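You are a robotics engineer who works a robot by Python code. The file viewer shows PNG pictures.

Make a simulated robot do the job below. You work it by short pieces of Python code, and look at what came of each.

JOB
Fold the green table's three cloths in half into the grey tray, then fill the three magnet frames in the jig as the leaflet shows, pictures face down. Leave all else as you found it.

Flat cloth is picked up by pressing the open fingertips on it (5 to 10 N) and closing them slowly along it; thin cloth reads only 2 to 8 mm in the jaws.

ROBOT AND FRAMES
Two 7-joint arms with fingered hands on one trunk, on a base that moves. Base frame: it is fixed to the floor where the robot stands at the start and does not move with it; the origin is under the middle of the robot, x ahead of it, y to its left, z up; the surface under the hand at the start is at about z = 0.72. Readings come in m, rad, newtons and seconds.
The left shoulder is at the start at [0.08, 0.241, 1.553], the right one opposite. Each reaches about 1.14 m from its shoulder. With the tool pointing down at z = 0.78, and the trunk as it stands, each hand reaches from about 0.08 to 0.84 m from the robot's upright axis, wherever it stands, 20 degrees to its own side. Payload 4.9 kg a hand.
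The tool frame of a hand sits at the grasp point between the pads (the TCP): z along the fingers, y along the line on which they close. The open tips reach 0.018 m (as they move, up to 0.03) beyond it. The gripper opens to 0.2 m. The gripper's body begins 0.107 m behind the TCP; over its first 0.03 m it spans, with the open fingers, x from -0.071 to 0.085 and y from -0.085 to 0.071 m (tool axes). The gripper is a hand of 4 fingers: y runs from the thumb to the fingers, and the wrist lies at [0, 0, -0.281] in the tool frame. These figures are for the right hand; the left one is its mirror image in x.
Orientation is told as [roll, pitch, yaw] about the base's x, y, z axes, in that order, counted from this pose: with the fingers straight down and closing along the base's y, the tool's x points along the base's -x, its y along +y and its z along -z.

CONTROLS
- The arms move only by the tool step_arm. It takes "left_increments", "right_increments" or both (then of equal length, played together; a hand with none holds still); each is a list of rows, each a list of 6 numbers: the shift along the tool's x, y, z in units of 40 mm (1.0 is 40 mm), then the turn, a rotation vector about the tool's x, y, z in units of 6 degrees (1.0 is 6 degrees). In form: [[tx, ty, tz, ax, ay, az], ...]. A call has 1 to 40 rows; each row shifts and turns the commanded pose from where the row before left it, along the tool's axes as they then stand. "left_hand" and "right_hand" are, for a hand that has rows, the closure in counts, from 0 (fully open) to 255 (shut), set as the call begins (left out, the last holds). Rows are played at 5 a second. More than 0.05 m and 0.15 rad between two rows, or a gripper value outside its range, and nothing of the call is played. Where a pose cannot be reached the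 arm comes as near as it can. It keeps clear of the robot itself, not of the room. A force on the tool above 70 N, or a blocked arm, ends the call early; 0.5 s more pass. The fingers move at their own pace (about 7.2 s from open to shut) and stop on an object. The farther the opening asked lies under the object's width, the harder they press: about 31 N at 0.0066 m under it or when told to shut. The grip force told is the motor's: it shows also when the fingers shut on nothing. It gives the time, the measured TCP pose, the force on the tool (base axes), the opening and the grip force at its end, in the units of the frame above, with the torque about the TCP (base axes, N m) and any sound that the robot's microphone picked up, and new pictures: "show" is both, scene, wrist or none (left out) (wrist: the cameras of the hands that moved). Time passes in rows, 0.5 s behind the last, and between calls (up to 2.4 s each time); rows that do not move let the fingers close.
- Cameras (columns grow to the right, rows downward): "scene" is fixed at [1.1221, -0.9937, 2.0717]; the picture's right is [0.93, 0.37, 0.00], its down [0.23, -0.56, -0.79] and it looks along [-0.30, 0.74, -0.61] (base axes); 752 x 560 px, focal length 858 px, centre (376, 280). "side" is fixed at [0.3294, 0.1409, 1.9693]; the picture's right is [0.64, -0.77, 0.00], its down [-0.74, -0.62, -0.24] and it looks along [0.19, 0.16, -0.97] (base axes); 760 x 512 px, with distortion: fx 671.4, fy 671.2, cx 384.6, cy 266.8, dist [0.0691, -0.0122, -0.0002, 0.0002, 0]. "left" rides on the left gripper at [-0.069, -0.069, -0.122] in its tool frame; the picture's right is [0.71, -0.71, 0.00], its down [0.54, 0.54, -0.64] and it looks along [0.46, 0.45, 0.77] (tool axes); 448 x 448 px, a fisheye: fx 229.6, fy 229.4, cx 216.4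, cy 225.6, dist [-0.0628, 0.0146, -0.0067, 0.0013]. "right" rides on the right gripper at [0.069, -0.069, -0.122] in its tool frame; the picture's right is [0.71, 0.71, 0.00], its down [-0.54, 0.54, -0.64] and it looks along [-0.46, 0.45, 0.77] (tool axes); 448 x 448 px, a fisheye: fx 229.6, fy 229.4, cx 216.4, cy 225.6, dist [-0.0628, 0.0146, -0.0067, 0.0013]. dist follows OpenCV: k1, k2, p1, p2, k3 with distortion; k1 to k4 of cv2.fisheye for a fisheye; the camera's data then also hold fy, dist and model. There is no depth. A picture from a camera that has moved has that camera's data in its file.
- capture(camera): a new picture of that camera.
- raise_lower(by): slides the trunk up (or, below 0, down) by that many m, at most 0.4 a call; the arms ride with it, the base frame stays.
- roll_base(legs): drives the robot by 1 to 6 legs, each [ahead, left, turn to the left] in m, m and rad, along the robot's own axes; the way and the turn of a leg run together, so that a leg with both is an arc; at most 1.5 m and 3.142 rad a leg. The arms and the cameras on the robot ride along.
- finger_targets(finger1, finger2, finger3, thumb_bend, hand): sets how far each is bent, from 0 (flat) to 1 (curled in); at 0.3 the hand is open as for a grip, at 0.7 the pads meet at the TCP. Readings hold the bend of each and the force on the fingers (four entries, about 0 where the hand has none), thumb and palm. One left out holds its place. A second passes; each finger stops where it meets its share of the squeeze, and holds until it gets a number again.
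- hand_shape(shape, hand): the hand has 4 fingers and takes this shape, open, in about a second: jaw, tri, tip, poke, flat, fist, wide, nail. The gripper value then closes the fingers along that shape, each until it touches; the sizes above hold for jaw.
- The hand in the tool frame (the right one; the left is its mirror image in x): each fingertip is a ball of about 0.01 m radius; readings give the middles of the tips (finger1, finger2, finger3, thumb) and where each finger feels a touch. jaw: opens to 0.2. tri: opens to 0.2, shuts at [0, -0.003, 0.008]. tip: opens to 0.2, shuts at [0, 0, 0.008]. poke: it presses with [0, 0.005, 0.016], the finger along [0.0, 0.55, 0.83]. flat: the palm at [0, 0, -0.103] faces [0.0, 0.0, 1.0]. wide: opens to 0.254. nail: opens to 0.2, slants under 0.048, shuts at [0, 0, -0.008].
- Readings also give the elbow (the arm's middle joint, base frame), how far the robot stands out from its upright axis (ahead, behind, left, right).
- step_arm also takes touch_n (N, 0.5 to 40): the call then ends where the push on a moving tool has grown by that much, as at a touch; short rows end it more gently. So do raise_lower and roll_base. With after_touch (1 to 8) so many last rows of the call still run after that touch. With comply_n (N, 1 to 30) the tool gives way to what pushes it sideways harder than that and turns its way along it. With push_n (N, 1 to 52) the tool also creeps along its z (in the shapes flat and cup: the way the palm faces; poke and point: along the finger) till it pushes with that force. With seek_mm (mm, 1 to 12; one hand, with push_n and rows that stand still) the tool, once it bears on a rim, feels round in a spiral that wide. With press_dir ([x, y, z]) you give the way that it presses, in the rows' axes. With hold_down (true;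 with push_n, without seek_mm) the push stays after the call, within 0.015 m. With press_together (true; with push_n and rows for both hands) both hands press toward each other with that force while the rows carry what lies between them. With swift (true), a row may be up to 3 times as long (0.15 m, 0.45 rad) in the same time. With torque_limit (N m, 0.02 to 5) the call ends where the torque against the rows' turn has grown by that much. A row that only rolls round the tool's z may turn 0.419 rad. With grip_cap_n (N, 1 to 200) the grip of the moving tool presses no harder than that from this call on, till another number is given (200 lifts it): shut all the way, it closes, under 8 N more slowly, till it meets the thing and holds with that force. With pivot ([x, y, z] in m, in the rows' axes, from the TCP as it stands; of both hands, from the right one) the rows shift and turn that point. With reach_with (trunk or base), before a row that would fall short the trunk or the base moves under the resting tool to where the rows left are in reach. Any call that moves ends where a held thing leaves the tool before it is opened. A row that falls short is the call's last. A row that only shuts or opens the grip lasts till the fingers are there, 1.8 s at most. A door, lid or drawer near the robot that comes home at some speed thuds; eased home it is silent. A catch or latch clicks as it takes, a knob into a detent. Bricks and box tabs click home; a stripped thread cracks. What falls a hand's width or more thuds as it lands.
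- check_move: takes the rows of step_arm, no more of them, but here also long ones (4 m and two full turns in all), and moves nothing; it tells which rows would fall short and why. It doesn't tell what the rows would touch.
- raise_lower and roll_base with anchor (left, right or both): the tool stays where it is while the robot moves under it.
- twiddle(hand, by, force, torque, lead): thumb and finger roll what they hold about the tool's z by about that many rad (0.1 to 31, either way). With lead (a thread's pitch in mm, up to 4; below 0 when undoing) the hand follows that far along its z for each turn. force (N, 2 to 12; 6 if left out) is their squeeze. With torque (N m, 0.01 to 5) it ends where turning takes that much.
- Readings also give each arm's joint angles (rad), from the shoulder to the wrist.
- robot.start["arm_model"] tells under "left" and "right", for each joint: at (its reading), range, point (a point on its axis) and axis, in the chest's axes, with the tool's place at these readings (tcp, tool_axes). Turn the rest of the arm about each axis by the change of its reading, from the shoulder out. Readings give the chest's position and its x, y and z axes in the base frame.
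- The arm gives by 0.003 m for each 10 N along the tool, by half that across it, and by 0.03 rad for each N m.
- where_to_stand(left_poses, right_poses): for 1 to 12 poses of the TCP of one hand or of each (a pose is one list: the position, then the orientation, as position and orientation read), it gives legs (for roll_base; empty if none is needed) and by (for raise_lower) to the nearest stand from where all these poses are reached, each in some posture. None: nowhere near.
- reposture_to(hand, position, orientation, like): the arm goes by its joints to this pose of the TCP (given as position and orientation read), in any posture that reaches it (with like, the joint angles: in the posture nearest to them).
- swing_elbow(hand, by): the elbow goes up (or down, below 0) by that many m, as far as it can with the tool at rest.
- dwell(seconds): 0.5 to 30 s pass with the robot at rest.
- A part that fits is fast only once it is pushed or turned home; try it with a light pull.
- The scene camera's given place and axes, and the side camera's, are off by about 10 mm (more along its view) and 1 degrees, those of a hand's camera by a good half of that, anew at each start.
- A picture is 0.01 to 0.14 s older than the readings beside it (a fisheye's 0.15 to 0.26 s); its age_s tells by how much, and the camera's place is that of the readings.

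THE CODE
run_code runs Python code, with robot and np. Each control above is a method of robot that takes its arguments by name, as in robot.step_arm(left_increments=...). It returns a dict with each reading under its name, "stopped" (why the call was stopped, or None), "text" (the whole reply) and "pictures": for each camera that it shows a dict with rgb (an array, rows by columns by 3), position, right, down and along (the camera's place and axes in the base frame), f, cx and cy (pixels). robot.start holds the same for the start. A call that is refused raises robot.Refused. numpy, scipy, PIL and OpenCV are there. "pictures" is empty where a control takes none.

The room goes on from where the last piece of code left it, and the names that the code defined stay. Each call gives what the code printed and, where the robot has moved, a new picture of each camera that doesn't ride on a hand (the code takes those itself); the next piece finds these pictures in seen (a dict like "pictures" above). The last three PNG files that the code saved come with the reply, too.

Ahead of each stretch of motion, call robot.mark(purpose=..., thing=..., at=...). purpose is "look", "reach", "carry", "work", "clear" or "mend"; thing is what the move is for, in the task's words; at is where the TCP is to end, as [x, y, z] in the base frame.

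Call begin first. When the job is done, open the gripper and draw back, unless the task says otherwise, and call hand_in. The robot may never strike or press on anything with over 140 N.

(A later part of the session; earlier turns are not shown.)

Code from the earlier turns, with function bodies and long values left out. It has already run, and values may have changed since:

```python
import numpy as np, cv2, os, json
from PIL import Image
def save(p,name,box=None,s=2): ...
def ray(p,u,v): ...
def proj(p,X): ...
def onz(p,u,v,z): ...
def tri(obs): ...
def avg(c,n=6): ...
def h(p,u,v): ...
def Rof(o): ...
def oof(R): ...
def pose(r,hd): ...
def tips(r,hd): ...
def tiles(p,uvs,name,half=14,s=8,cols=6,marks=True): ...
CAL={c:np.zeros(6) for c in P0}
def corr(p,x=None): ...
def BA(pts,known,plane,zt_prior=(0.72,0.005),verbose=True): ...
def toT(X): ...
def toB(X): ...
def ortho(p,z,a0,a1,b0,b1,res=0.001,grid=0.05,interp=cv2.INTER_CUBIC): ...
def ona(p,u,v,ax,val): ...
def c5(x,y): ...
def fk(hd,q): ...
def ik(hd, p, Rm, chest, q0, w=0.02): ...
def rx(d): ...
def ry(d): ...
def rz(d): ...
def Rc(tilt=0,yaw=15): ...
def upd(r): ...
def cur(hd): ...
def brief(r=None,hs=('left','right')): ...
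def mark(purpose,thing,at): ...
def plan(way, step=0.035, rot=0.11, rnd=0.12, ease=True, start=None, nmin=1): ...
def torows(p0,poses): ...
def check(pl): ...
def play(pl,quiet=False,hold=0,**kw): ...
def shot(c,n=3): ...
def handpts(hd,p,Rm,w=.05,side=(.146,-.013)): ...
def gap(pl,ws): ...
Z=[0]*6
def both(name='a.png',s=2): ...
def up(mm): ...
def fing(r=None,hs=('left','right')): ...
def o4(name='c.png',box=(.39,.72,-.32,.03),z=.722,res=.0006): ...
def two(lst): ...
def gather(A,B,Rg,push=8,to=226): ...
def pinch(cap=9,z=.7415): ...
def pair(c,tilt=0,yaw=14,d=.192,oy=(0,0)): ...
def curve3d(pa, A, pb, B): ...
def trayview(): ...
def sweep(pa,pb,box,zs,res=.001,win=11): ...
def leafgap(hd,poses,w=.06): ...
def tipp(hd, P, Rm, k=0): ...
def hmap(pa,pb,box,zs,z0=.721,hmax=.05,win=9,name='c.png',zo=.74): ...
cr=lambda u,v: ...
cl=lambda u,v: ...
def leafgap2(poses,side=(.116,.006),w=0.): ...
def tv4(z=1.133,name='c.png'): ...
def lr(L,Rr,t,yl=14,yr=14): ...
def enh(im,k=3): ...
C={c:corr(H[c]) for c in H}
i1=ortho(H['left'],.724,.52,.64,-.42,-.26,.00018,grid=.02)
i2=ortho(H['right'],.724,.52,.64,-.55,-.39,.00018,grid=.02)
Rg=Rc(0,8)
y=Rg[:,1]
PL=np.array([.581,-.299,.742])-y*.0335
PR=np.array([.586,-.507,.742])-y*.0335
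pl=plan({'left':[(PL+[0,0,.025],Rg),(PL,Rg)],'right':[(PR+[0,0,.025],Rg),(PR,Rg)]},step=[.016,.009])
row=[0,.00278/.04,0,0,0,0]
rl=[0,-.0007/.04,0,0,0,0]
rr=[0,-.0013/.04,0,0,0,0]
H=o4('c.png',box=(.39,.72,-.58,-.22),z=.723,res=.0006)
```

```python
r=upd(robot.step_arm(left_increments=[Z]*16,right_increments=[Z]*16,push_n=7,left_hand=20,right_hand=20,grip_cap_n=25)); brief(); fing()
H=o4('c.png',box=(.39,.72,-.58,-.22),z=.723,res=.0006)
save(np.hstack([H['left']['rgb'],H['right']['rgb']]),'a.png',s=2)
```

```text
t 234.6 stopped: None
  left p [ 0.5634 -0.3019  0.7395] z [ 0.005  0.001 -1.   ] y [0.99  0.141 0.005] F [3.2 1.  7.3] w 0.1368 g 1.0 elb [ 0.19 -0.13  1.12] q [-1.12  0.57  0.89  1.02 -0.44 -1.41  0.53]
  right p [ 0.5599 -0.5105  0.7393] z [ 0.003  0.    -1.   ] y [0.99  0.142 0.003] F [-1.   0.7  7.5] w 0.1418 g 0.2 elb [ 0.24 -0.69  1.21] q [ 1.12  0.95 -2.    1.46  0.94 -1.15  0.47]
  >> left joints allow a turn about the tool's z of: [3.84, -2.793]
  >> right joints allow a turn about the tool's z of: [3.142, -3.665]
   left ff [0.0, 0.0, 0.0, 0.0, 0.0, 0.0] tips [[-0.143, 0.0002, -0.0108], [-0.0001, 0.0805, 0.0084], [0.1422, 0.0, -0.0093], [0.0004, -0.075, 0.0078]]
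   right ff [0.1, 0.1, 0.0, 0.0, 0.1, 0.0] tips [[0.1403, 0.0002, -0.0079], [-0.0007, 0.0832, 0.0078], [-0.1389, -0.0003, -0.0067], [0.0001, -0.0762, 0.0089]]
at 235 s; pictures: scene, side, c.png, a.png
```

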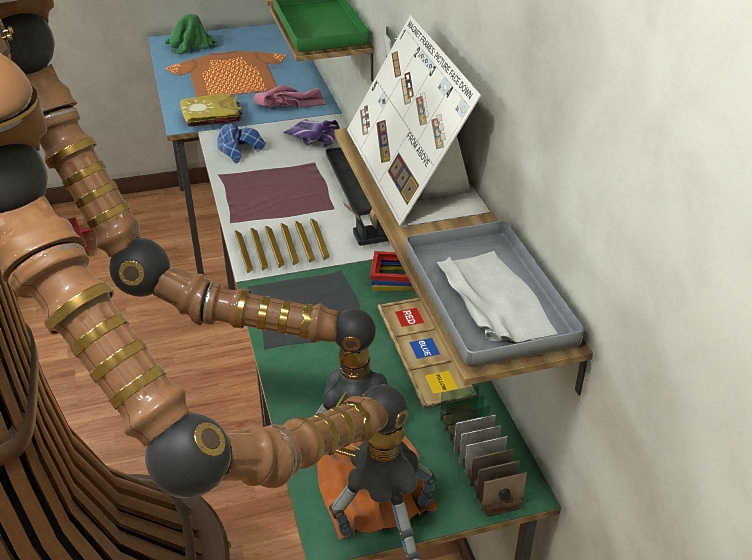

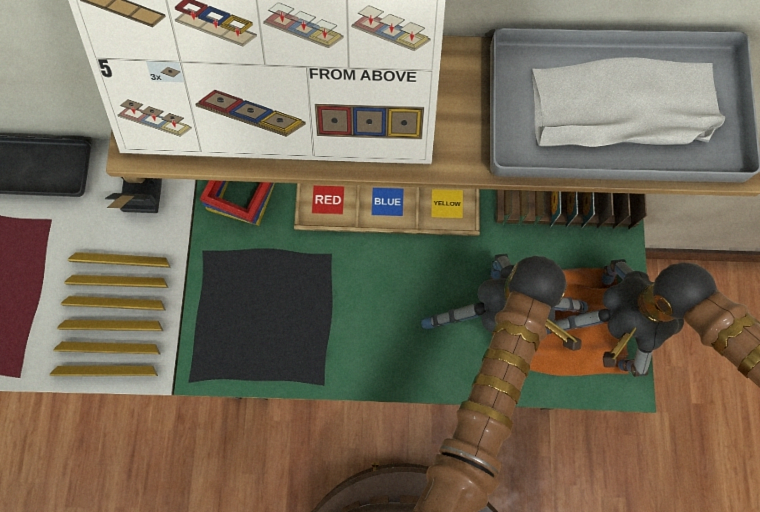

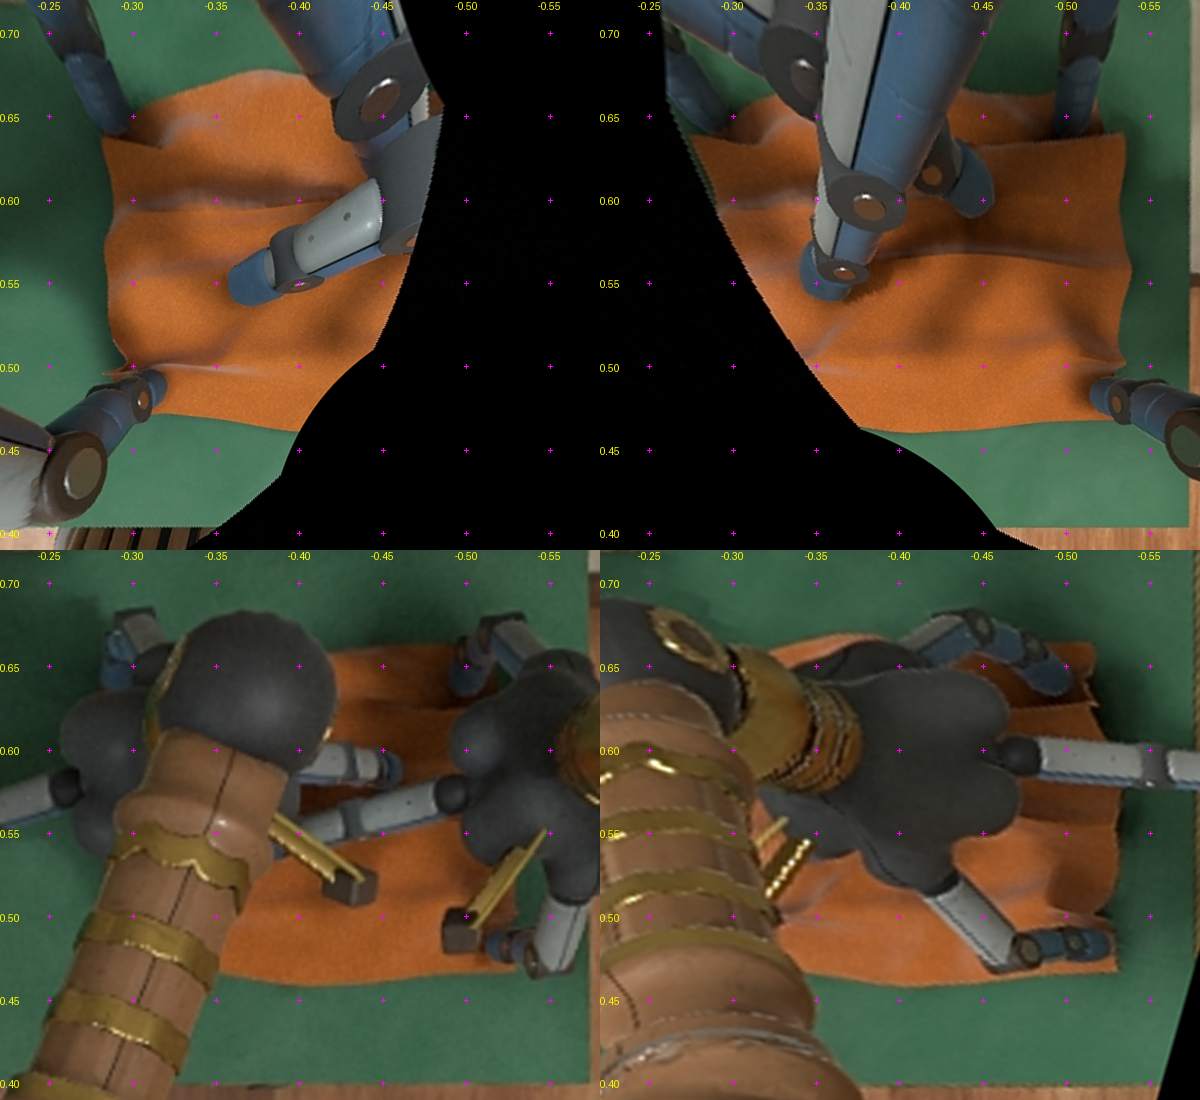

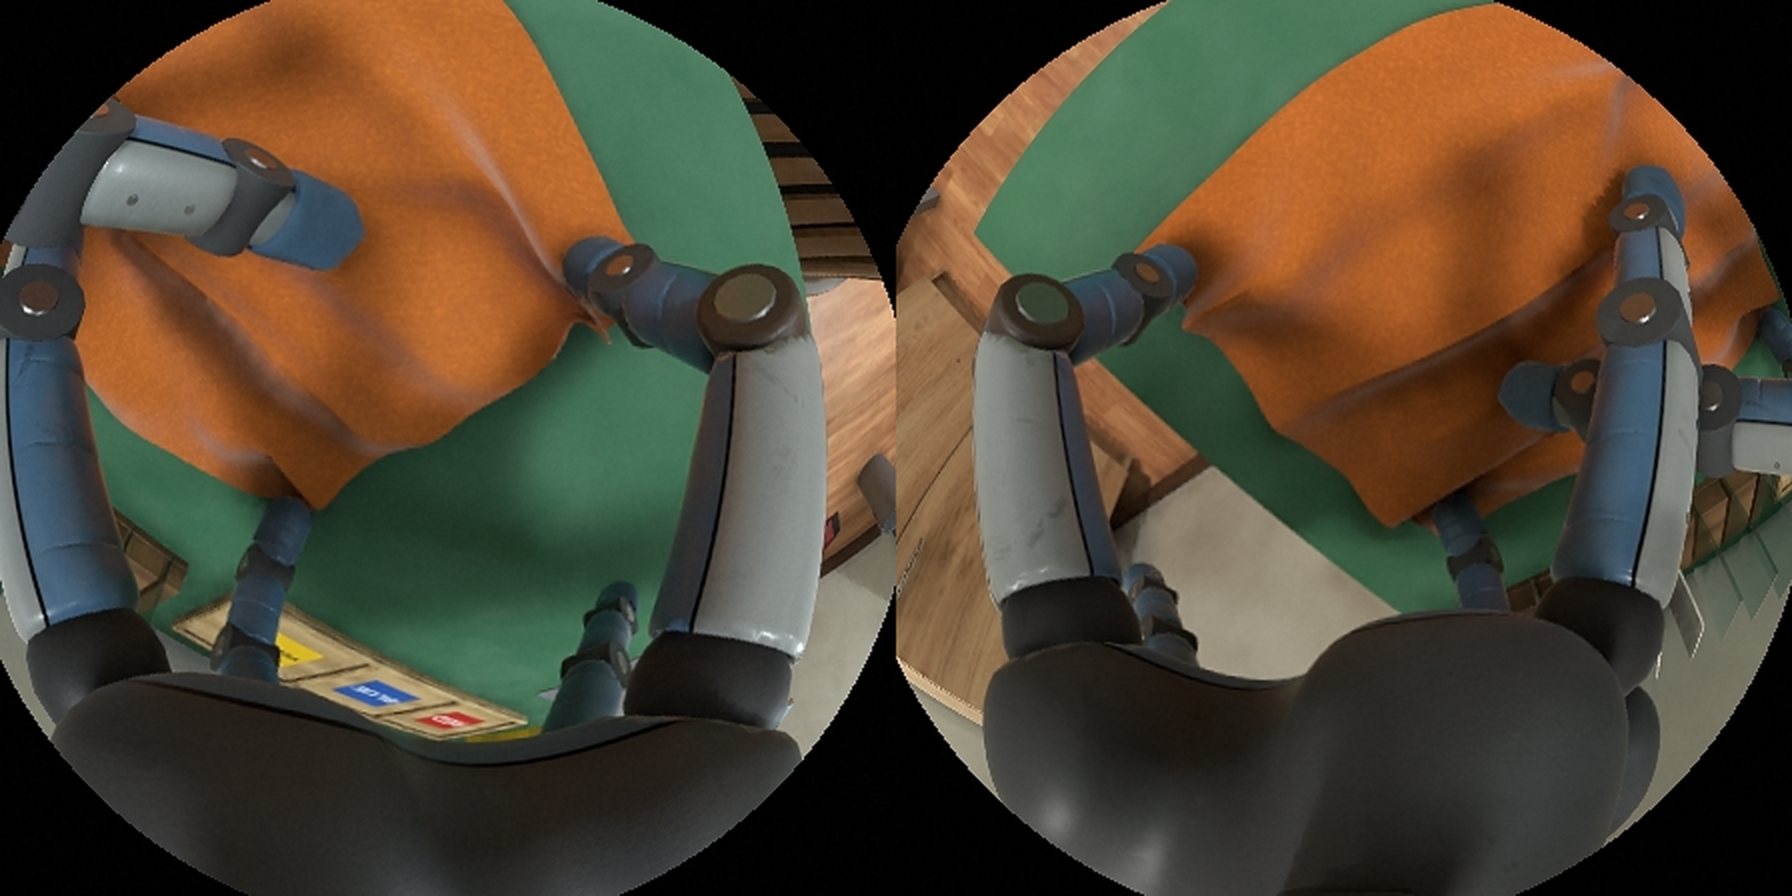

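```python
pL,_=cur('left'); pR,_=cur('right')
pl=plan({'left':[(pL+[0,0,.02],Rg),((.565,-.295,.80),Rc(0,14))],'right':[(pR+[0,0,.02],Rg),((.562,-.515,.80),Rc(0,14))]},step=[.008,.014])
r=play(pl,left_hand=130,right_hand=130,grip_cap_n=9,hold=2); fing()
H=o4('c.png',box=(.39,.72,-.58,-.22),z=.723,res=.0006)
save(np.hstack([H['left']['rgb'],H['right']['rgb']]),'a.png',s=2)
```

```text
t 235.8 stopped: stopped in row 5 (right hand): the held thing left the tool; the commanded pose is now the measured one
  left p [ 0.563  -0.2993  0.7714] z [-0.005  0.003 -1.   ] y [ 0.984  0.177 -0.004] F [ 1.9 -0.5 -0.8] w 0.0945 g 0.1 elb [ 0.19 -0.13  1.12] q [-1.15  0.56  0.89  1.13 -0.43 -1.51  0.55]
  right p [ 0.5602 -0.5125  0.7728] z [-0.006 -0.006 -1.   ] y [ 0.985  0.174 -0.007] F [0.6 1.7 0.3] w 0.0943 g 0.1 elb [ 0.24 -0.71  1.23] q [ 1.13  1.   -1.99  1.54  0.96 -1.21  0.47]
  >> left joints allow a turn about the tool's z of: [3.84, -2.793]
  >> right joints allow a turn about the tool's z of: [3.142, -3.665]
  >> stopped in row 5 (right hand): the held thing left the tool; the commanded pose is now the measured one
   left ff [0.1, 0.0, 0.1, 0.1, 0.0, 0.0] tips [[-0.1397, 0.0001, -0.0076], [0.0009, 0.0555, 0.0079], [0.1422, 0.0, -0.0093], [0.0002, -0.0573, 0.0083]]
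   right ff [0.0, 0.0, 0.0, 0.0, 0.0, 0.0] tips [[0.1403, 0.0002, -0.0079], [0.0002, 0.0571, 0.0071], [-0.1412, -0.0003, -0.0091], [0.0001, -0.0559, 0.0075]]
at 236 s; pictures: scene, side, c.png, a.png
```

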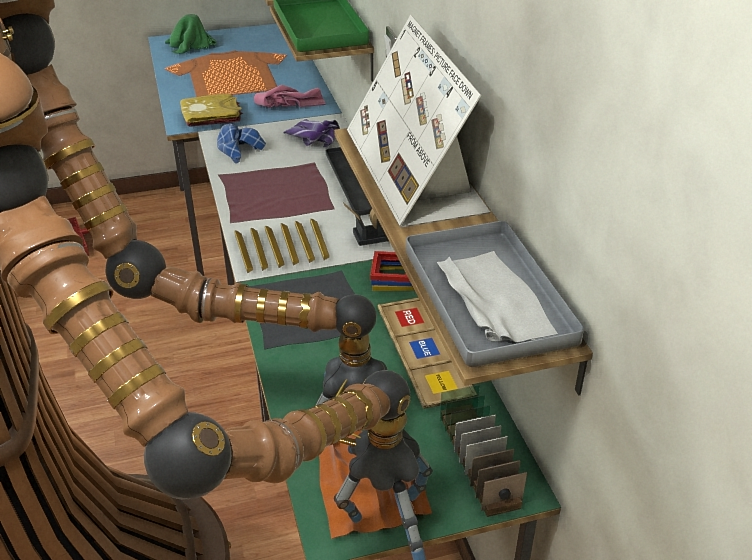

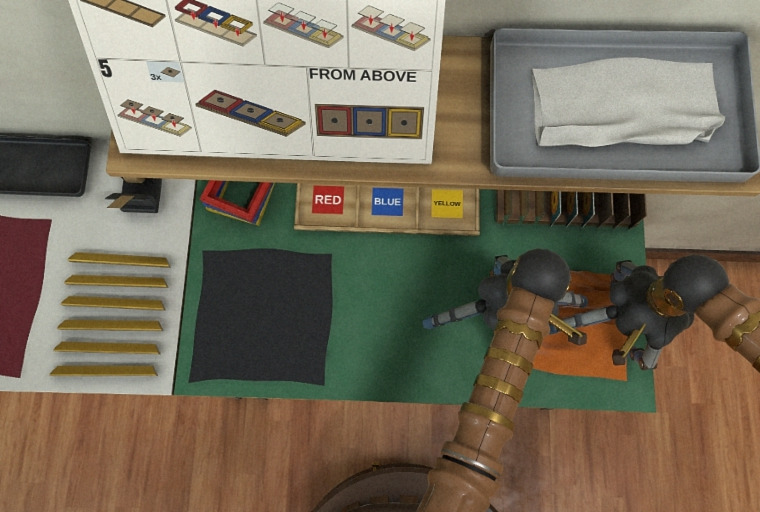

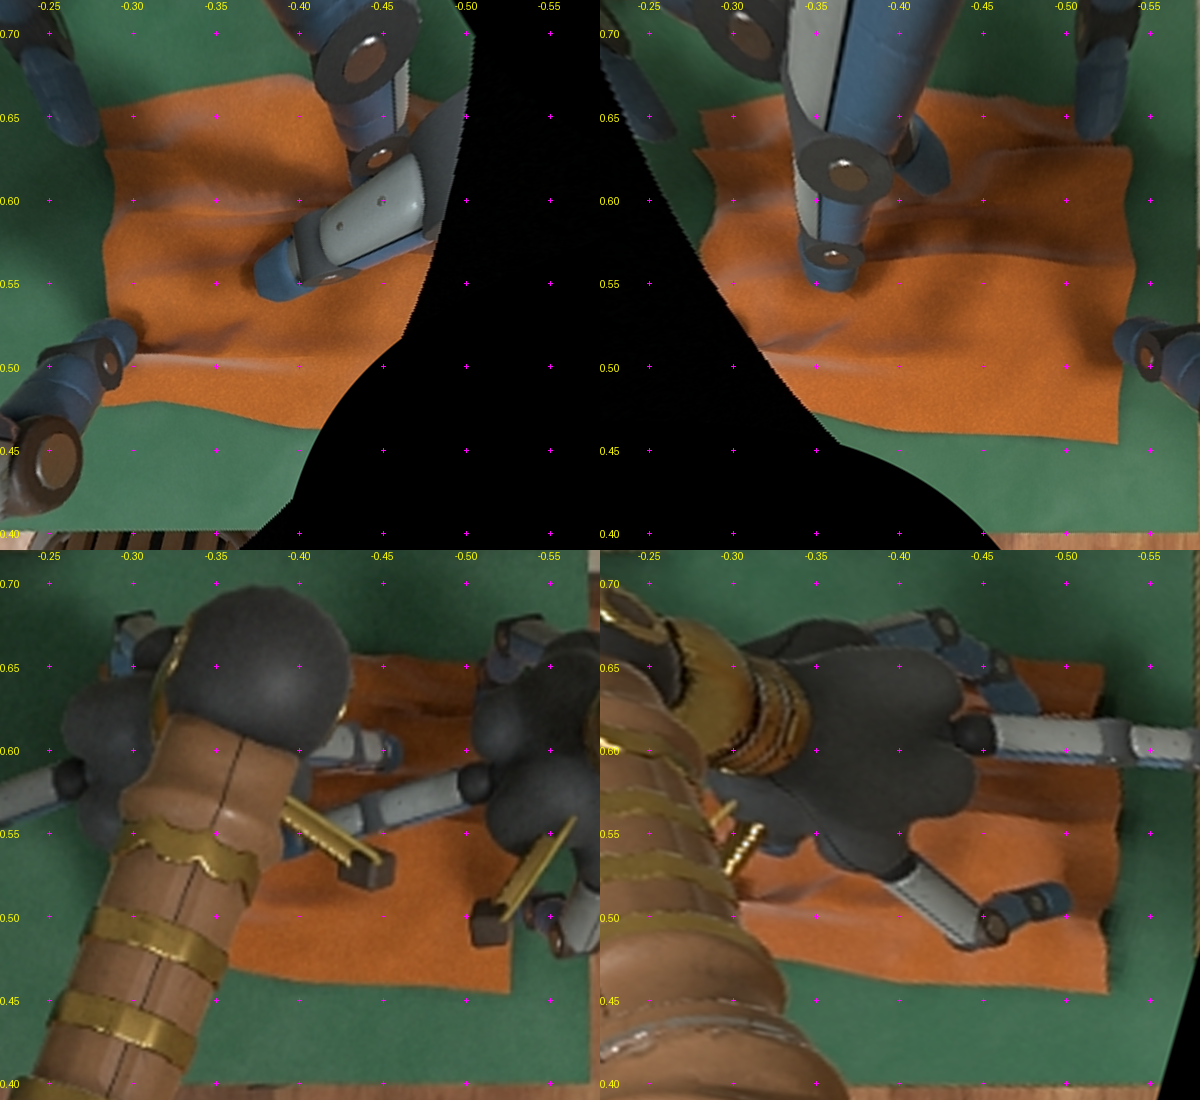

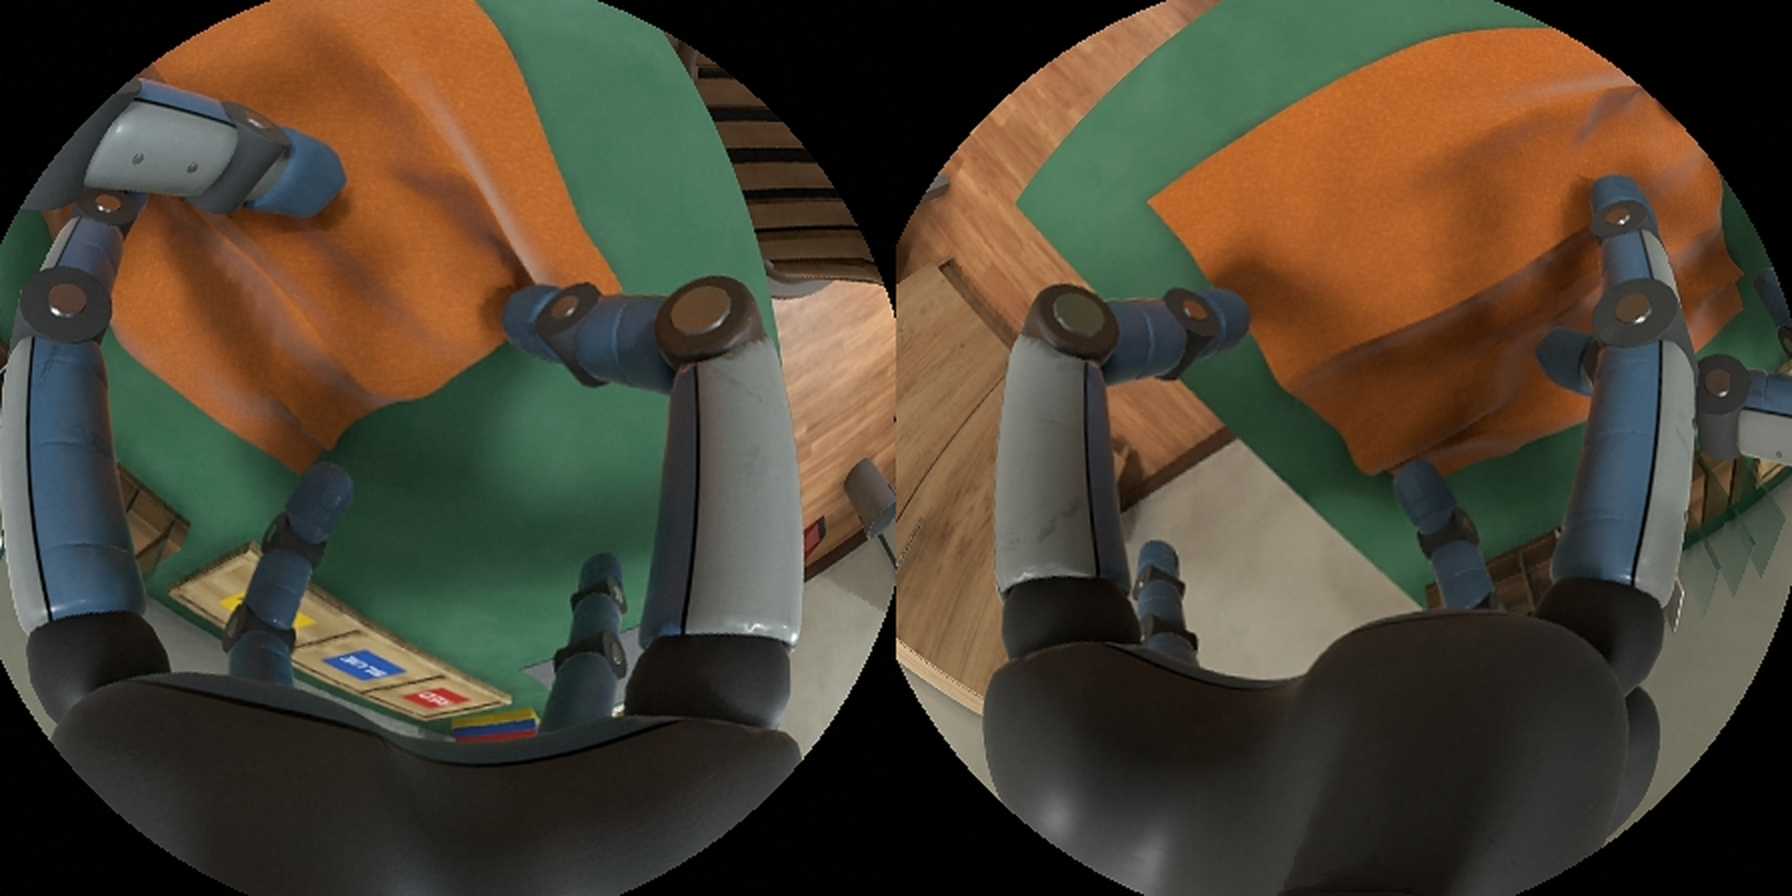

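```python
H1={c:shot(c,16) for c in CAL}
pl=plan({'left':[((.57,-.300,.785),Rc(0,12))],'right':[((.565,-.510,.785),Rc(0,12))]},step=.005)
r=play(pl,left_hand=185,right_hand=185,hold=3)
H2={c:shot(c,16) for c in CAL}
res=.00028
L=[ortho(h[c],.723,.44,.68,-.34,-.255,res,grid=.02) for h,c in((H1,'left'),(H2,'left'),(H1,'right'),(H2,'right'),(H2,'scene'))]
Image.fromarray(np.hstack(L)).save('a.png')
L=[ortho(h[c],.723,.44,.68,-.565,-.48,res,grid=.02) for h,c in((H1,'right'),(H2,'right'),(H1,'scene'),(H2,'scene'),(H2,'side'))]
Image.fromarray(np.hstack(L)).save('b.png')
for c in('left','right'): print(toT(corr(H1[c])['position']),toT(corr(H2[c])['position']))
```

```text
t 237.7 stopped: None
  left p [ 0.5702 -0.2999  0.7848] z [ 0.002  0.002 -1.   ] y [0.978 0.209 0.002] F [ 1.2 -0.2 -0.1] w 0.0553 g 0.0 elb [ 0.19 -0.14  1.12] q [-1.14  0.57  0.89  1.14 -0.44 -1.53  0.57]
  right p [ 0.5649 -0.5098  0.7851] z [ 0.  0. -1.] y [0.978 0.208 0.   ] F [-2.  -0.1  1.6] w 0.054 g 0.0 elb [ 0.24 -0.71  1.23] q [ 1.13  1.01 -1.98  1.56  0.97 -1.22  0.44]
  >> left joints allow a turn about the tool's z of: [3.84, -2.793]
  >> right joints allow a turn about the tool's z of: [3.142, -3.665]
[ 0.509  -0.3708  0.8909] [ 0.5179 -0.373   0.9041]
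[ 0.4799 -0.4576  0.9038] [ 0.4821 -0.4587  0.9161]
at 238 s; pictures: scene, side, a.png, b.png
```

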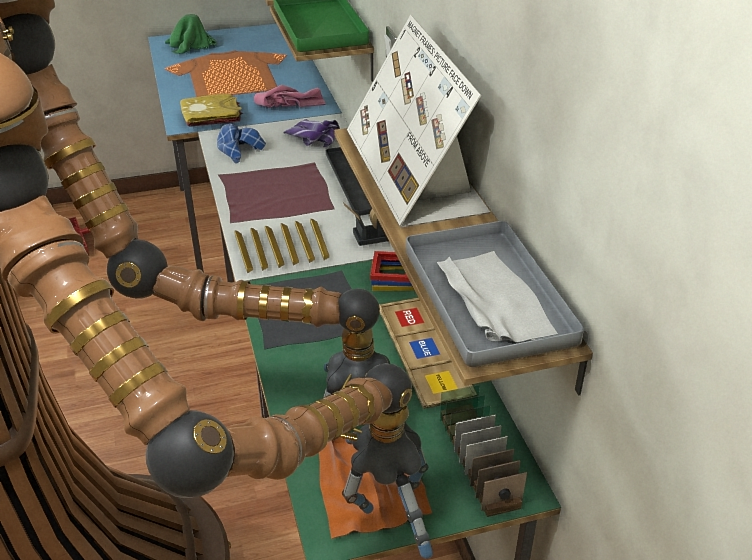

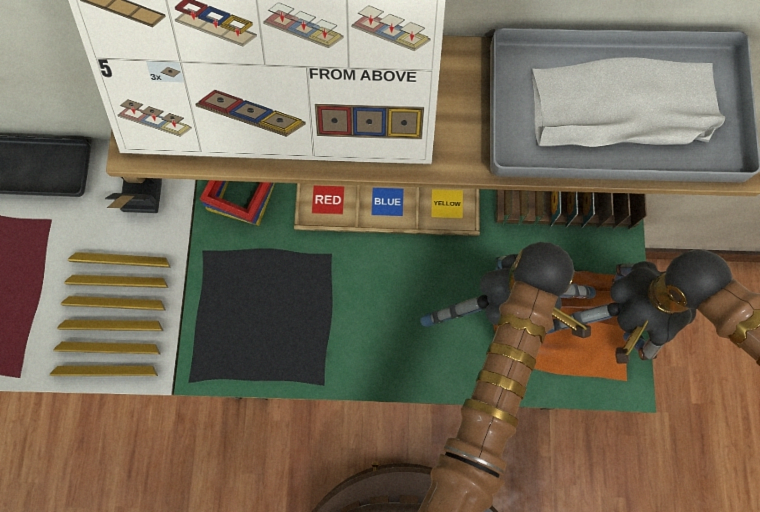

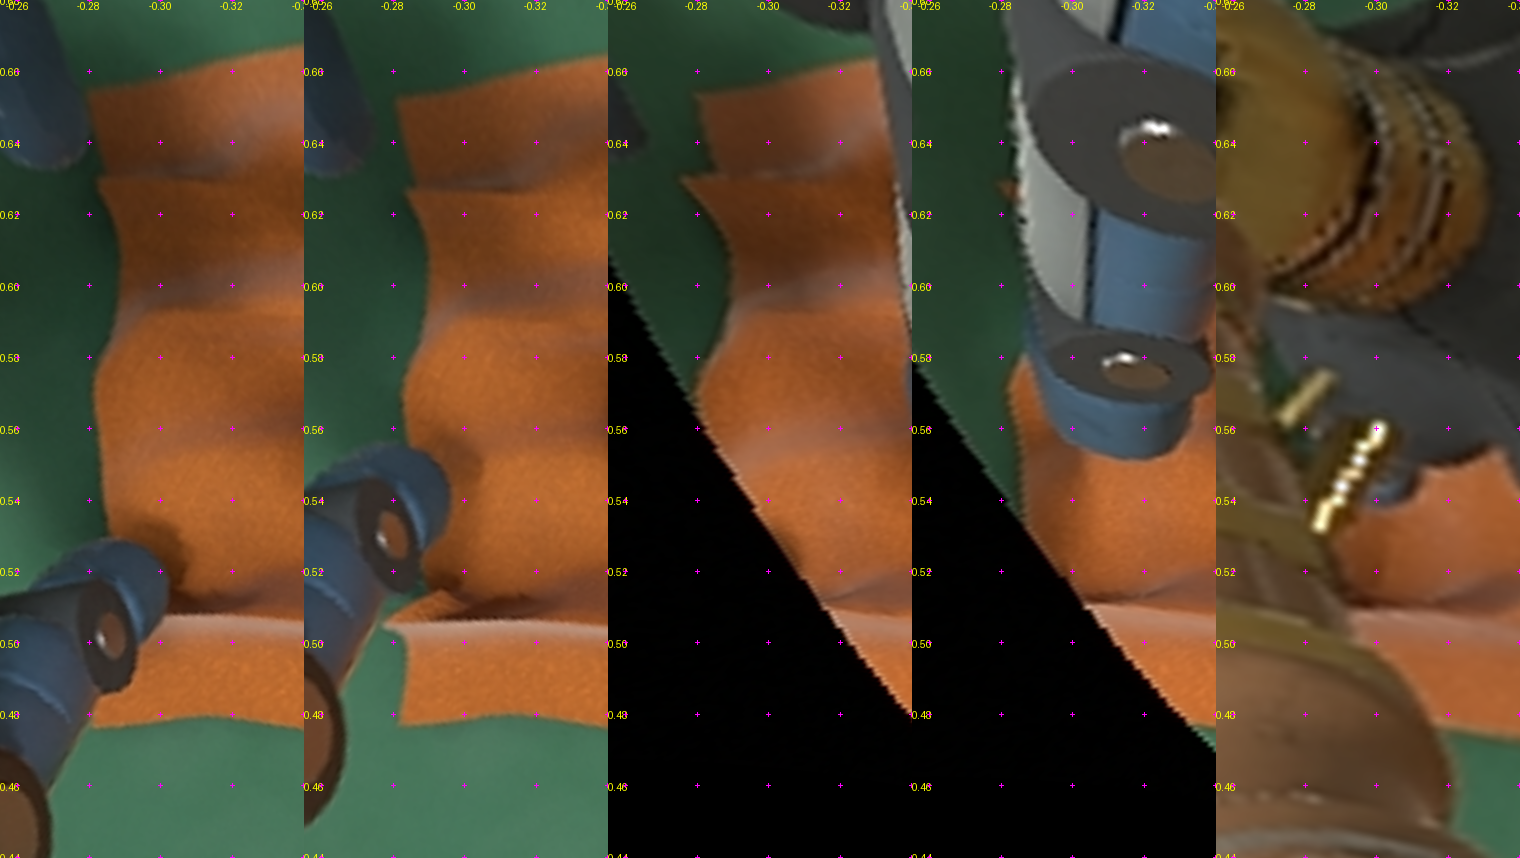

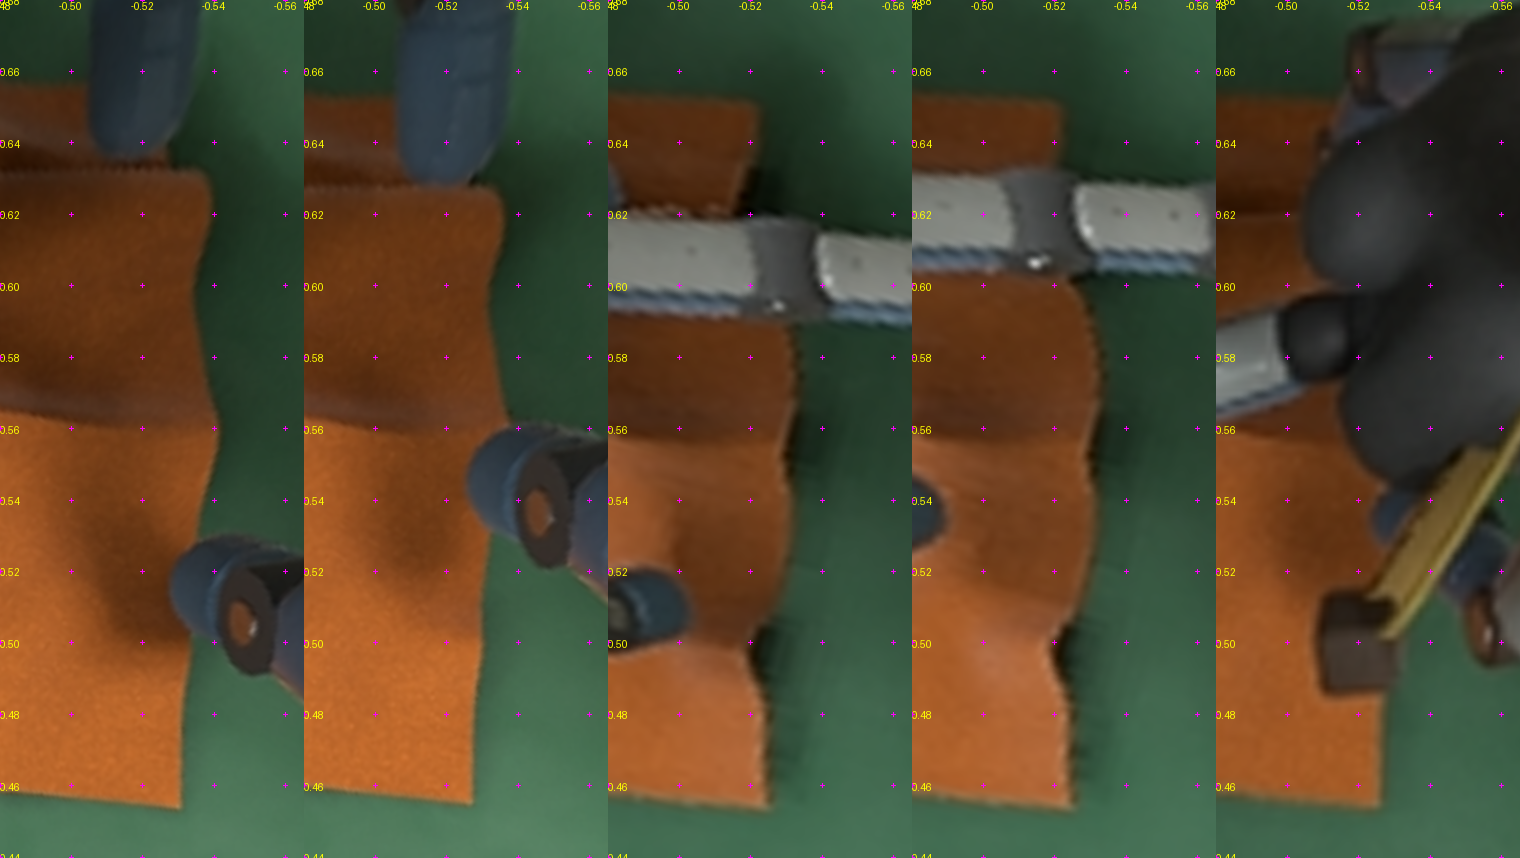

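```python
def ortho_c(q,z,a0,a1,b0,b1,res):
    A=np.arange(a1,a0,-res); B=np.arange(b1,b0,-res)
    bb,aa=np.meshgrid(B,A); X=toB(np.stack([aa,bb,np.full_like(aa,z)],-1).reshape(-1,3))
    uv=proj(q,X).reshape(len(A),len(B),2).astype(np.float32)
    return cv2.remap(q['rgb'],uv[...,0],uv[...,1],cv2.INTER_CUBIC)
def hp(im,s1=1.0,s2=5):
    g=im.astype(np.float32)[...,:2].mean(2); return (cv2.GaussianBlur(g,(0,0),s1)-cv2.GaussianBlur(g,(0,0),s2))/(cv2.GaussianBlur(g,(0,0),s2)+10)
res=.0004; BX=(.43,.68,-.55,-.27)
ix=lambda a,b:(int(round((BX[1]-a)/res)),int(round((BX[3]-b)/res)))
for cam,bs in(('left',(-.305,-.325,-.35)),('right',(-.47,-.495,-.512))):
    F=hp(ortho_c(C[cam],.7225,*BX,res)); 
    for hh in (H1,H2):
        G=hp(ortho_c(corr(hh[cam]),.7245,*BX,res))
        for b in bs:
            out=[]
            for a in (.475,.49,.505,.52,.535):
                i,j=ix(a,b); t=F[i-18:i+18,j-30:j+30]
                i0=max(0,i-170); j0=max(0,j-30-25)
                m=cv2.matchTemplate(G[i0:i+18+60,j0:j+30+25],t,cv2.TM_CCOEFF_NORMED); k=np.unravel_index(m.argmax(),m.shape)
                out.append('%.3f>%.3f,%.3f(%.2f)'%(a,BX[1]-(i0+k[0]+18)*res,BX[3]-(j0+k[1]+30)*res,m.max()))
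            print(cam,b,' '.join(out))
Image.fromarray(np.clip(128+np.hstack([F,G])*3000,0,255).astype(np.uint8)).save('c.png')
```

```text
left -0.305 0.475>0.506,-0.298(0.23) 0.490>0.503,-0.306(0.25) 0.505>0.490,-0.315(0.24) 0.520>0.567,-0.301(0.27) 0.535>0.581,-0.306(0.25)
left -0.325 0.475>0.455,-0.325(0.28) 0.490>0.538,-0.321(0.24) 0.505>0.561,-0.315(0.28) 0.520>0.540,-0.324(0.26) 0.535>0.526,-0.326(0.43)
left -0.35 0.475>0.482,-0.342(0.27) 0.490>0.538,-0.358(0.27) 0.505>0.554,-0.345(0.27) 0.520>0.496,-0.342(0.26) 0.535>0.529,-0.352(0.43)
left -0.305 0.475>0.504,-0.295(0.25) 0.490>0.530,-0.300(0.28) 0.505>0.544,-0.295(0.22) 0.520>0.525,-0.296(0.30) 0.535>0.536,-0.315(0.23)
left -0.325 0.475>0.522,-0.315(0.24) 0.490>0.529,-0.324(0.24) 0.505>0.536,-0.321(0.27) 0.520>0.577,-0.317(0.26) 0.535>0.526,-0.326(0.45)
left -0.35 0.475>0.529,-0.340(0.28) 0.490>0.532,-0.357(0.19) 0.505>0.561,-0.340(0.27) 0.520>0.541,-0.346(0.25) 0.535>0.585,-0.352(0.32)
right -0.47 0.475>0.472,-0.466(0.69) 0.490>0.488,-0.469(0.60) 0.505>0.502,-0.471(0.65) 0.520>0.516,-0.472(0.80) 0.535>0.531,-0.473(0.74)
right -0.495 0.475>0.470,-0.492(0.67) 0.490>0.486,-0.494(0.55) 0.505>0.500,-0.496(0.51) 0.520>0.515,-0.498(0.39) 0.535>0.528,-0.500(0.38)
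right -0.512 0.475>0.470,-0.510(0.83) 0.490>0.485,-0.512(0.74) 0.505>0.498,-0.514(0.41) 0.520>0.512,-0.515(0.35) 0.535>0.527,-0.516(0.60)
right -0.47 0.475>0.474,-0.465(0.63) 0.490>0.488,-0.467(0.58) 0.505>0.502,-0.470(0.59) 0.520>0.516,-0.471(0.70) 0.535>0.531,-0.471(0.75)
right -0.495 0.475>0.472,-0.490(0.68) 0.490>0.486,-0.492(0.55) 0.505>0.500,-0.494(0.48) 0.520>0.514,-0.496(0.45) 0.535>0.527,-0.497(0.33)
right -0.512 0.475>0.471,-0.507(0.81) 0.490>0.485,-0.509(0.73) 0.505>0.499,-0.511(0.59) 0.520>0.512,-0.512(0.35) 0.535>0.526,-0.514(0.53)
at 238 s; pictures: c.png
```

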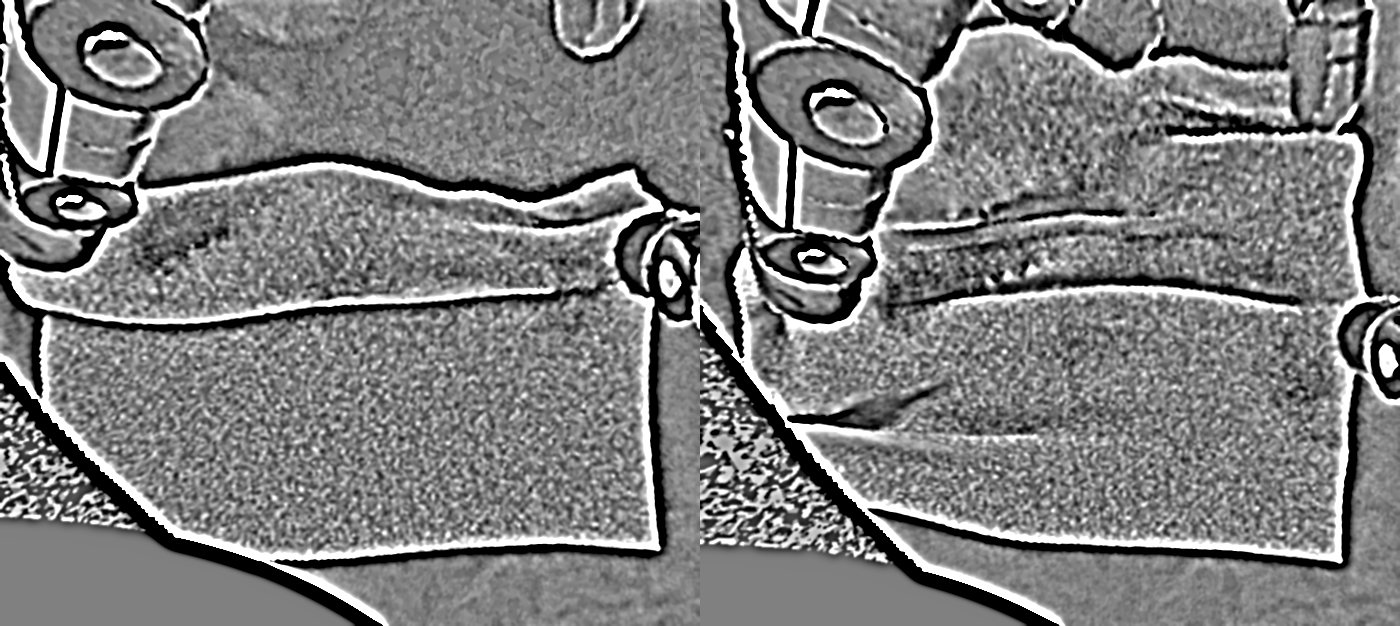

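```python
def match(F,G,a,b,da=(-.03,.05),ha=14,hb=26,BX=BX,res=res):
    ix=lambda a,b:(int(round((BX[1]-a)/res)),int(round((BX[3]-b)/res)))
    i,j=ix(a,b); best=(0,)
    for ang in np.arange(-10,11,2.5):
        for sc in (.8,.9,1,1.1):
            Rm=np.array([[np.cos(np.radians(ang)),-np.sin(np.radians(ang))],[np.sin(np.radians(ang)),np.cos(np.radians(ang))]])@np.diag([1,1/sc])
            M=np.c_[Rm,np.array([j,i])-Rm@[hb,ha]]
            t=cv2.warpAffine(F,M,(2*hb+1,2*ha+1),flags=cv2.WARP_INVERSE_MAP|cv2.INTER_LINEAR)
            i0=max(0,i-int(da[1]/res)-ha); i1=i-int(da[0]/res)+ha; j0=max(0,j-hb-25)
            m=cv2.matchTemplate(G[i0:i1,j0:j+hb+25],t,cv2.TM_CCOEFF_NORMED); k=np.unravel_index(m.argmax(),m.shape)
            if m.max()>best[0]: best=(round(float(m.max()),2),round(BX[1]-(i0+k[0]+ha)*res,4),round(BX[3]-(j0+k[1]+hb)*res,4),ang,sc)
    return best
cl_=lambda x:np.clip(x,-.03,.03)
F=cl_(hp(ortho_c(C['left'],.7225,*BX,res),1,3))
for hh in (H1,H2):
    G=cl_(hp(ortho_c(corr(hh['left']),.7245,*BX,res),1,3))
    for a,b in[(.462,-.305),(.535,-.303),(.543,-.303),(.535,-.315),(.543,-.315),(.54,-.33),(.54,-.345)]: print(a,b,match(F,G,a,b))
# near edge then
im=ortho_c(C['left'],.7225,*BX,res).astype(int); 
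for b in(-.29,-.305,-.32,-.335):
    j=ix(.5,b)[1]; col=im[:,j]; k=np.where((col[:,0]>col[:,1]+20))[0].max(); print(b,BX[1]-k*res)
```

```text
0.462 -0.305 (0.44, np.float64(0.4904), np.float64(-0.3012), np.float64(-7.5), 0.9)
0.535 -0.303 (0.37, np.float64(0.5848), np.float64(-0.3072), np.float64(-7.5), 1)
0.543 -0.303 (0.37, np.float64(0.5324), np.float64(-0.304), np.float64(7.5), 1)
0.535 -0.315 (0.45, np.float64(0.5256), np.float64(-0.3164), np.float64(2.5), 0.9)
0.543 -0.315 (0.52, np.float64(0.5332), np.float64(-0.3156), np.float64(5.0), 1.1)
0.54 -0.33 (0.81, np.float64(0.5312), np.float64(-0.3308), np.float64(7.5), 1)
0.54 -0.345 (0.8, np.float64(0.5328), np.float64(-0.346), np.float64(5.0), 1)
0.462 -0.305 (0.81, np.float64(0.4908), np.float64(-0.3016), np.float64(-7.5), 0.9)
0.535 -0.303 (0.52, np.float64(0.524), np.float64(-0.3056), np.float64(7.5), 1)
0.543 -0.303 (0.42, np.float64(0.5316), np.float64(-0.3048), np.float64(7.5), 1)
0.535 -0.315 (0.73, np.float64(0.5252), np.float64(-0.3168), np.float64(5.0), 0.9)
0.543 -0.315 (0.61, np.float64(0.5328), np.float64(-0.3164), np.float64(5.0), 1.1)
0.54 -0.33 (0.84, np.float64(0.5308), np.float64(-0.3312), np.float64(7.5), 0.9)
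0.54 -0.345 (0.49, np.float64(0.5264), np.float64(-0.3524), np.float64(-7.5), 0.8)
-0.29 0.44520000000000004
-0.305 0.44880000000000003
-0.32 0.4524
-0.335 0.45400000000000007
at 238 s; pictures: none, as the robot has not moved
```

```python
Rg=Rc(0,12); A=(.561,-.305); B=(.573,-.508)
pl=plan({'left':[((A[0],A[1],.765),Rg),((A[0],A[1],.7415),Rg)],'right':[((B[0],B[1],.765),Rg),((B[0],B[1],.7415),Rg)]},step=[.012,.008])
print(gap(pl,[.05]))
if gap(pl,[.05]).min()<0:
    Rg=Rc(0,15)
    pl=plan({'left':[((A[0],A[1],.765),Rg),((A[0],A[1],.7415),Rg)],'right':[((B[0],B[1],.765),Rg),((B[0],B[1],.7415),Rg)]},step=[.012,.008]); print(gap(pl,[.05]))
mark('reach','orange cloth',(.567,-.406,.74))
play(pl,quiet=True,left_hand=190,right_hand=190)
r=upd(robot.step_arm(left_increments=[Z]*5,right_increments=[Z]*5,push_n=8)); brief()
r=upd(robot.step_arm(left_increments=[Z]*6,right_increments=[Z]*6,push_n=8,left_hand=226,right_hand=226,grip_cap_n=6)); brief(); fing()
H=o4('c.png',box=(.42,.70,-.56,-.25),z=.723,res=.0005)
save(np.hstack([H['left']['rgb'][60:310,80:330],H['right']['rgb'][60:310,110:360]]),'a.png',s=3.6)
```

```text
[0.019 0.012 0.007 0.005 0.004 0.004 0.004]
t 241.1 stopped: None
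  left p [ 0.5611 -0.3052  0.7402] z [-0.004 -0.004 -1.   ] y [ 0.978  0.208 -0.005] F [ 1.  -0.   8.7] w 0.0511 g 0.0 elb [ 0.19 -0.13  1.12] q [-1.12  0.57  0.88  1.02 -0.43 -1.42  0.6 ]
  right p [ 0.5735 -0.5083  0.7401] z [-0.004 -0.001 -1.   ] y [ 0.978  0.208 -0.004] F [-2.  -0.8  7.5] w 0.0515 g 0.1 elb [ 0.25 -0.68  1.21] q [ 1.08  0.95 -1.97  1.42  0.95 -1.16  0.39]
  >> left joints allow a turn about the tool's z of: [3.84, -2.618]
  >> right joints allow a turn about the tool's z of: [3.142, -3.665]
t 243.2 stopped: None
  left p [ 0.5598 -0.3055  0.7372] z [-0.008 -0.005 -1.   ] y [ 0.978  0.208 -0.009] F [-2.8 -0.8  8. ] w 0.0295 g 5.5 elb [ 0.19 -0.13  1.12] q [-1.11  0.57  0.88  1.01 -0.43 -1.41  0.6 ]
  right p [ 0.5723 -0.5085  0.737 ] z [-0.004 -0.001 -1.   ] y [ 0.978  0.208 -0.004] F [-2.  -0.6  6.5] w 0.0283 g 6.4 elb [ 0.25 -0.68  1.21] q [ 1.08  0.94 -1.97  1.41  0.95 -1.16  0.39]
  >> left joints allow a turn about the tool's z of: [3.84, -2.618]
  >> right joints allow a turn about the tool's z of: [3.142, -3.665]
   left ff [0.1, 0.0, 0.0, 0.0, 0.0, 0.1] tips [[-0.1258, -0.0001, 0.0024], [0.0, 0.0165, 0.0042], [0.1215, -0.0006, 0.0032], [0.0002, -0.0175, 0.005]]
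   right ff [0.0, 0.0, 0.0, 0.1, 0.0, 0.1] tips [[0.1247, -0.0004, 0.0029], [-0.0006, 0.0159, 0.0044], [-0.1216, 0.0001, 0.004], [-0.0002, -0.0187, 0.0047]]
at 243 s; pictures: scene, side, c.png, a.png
```

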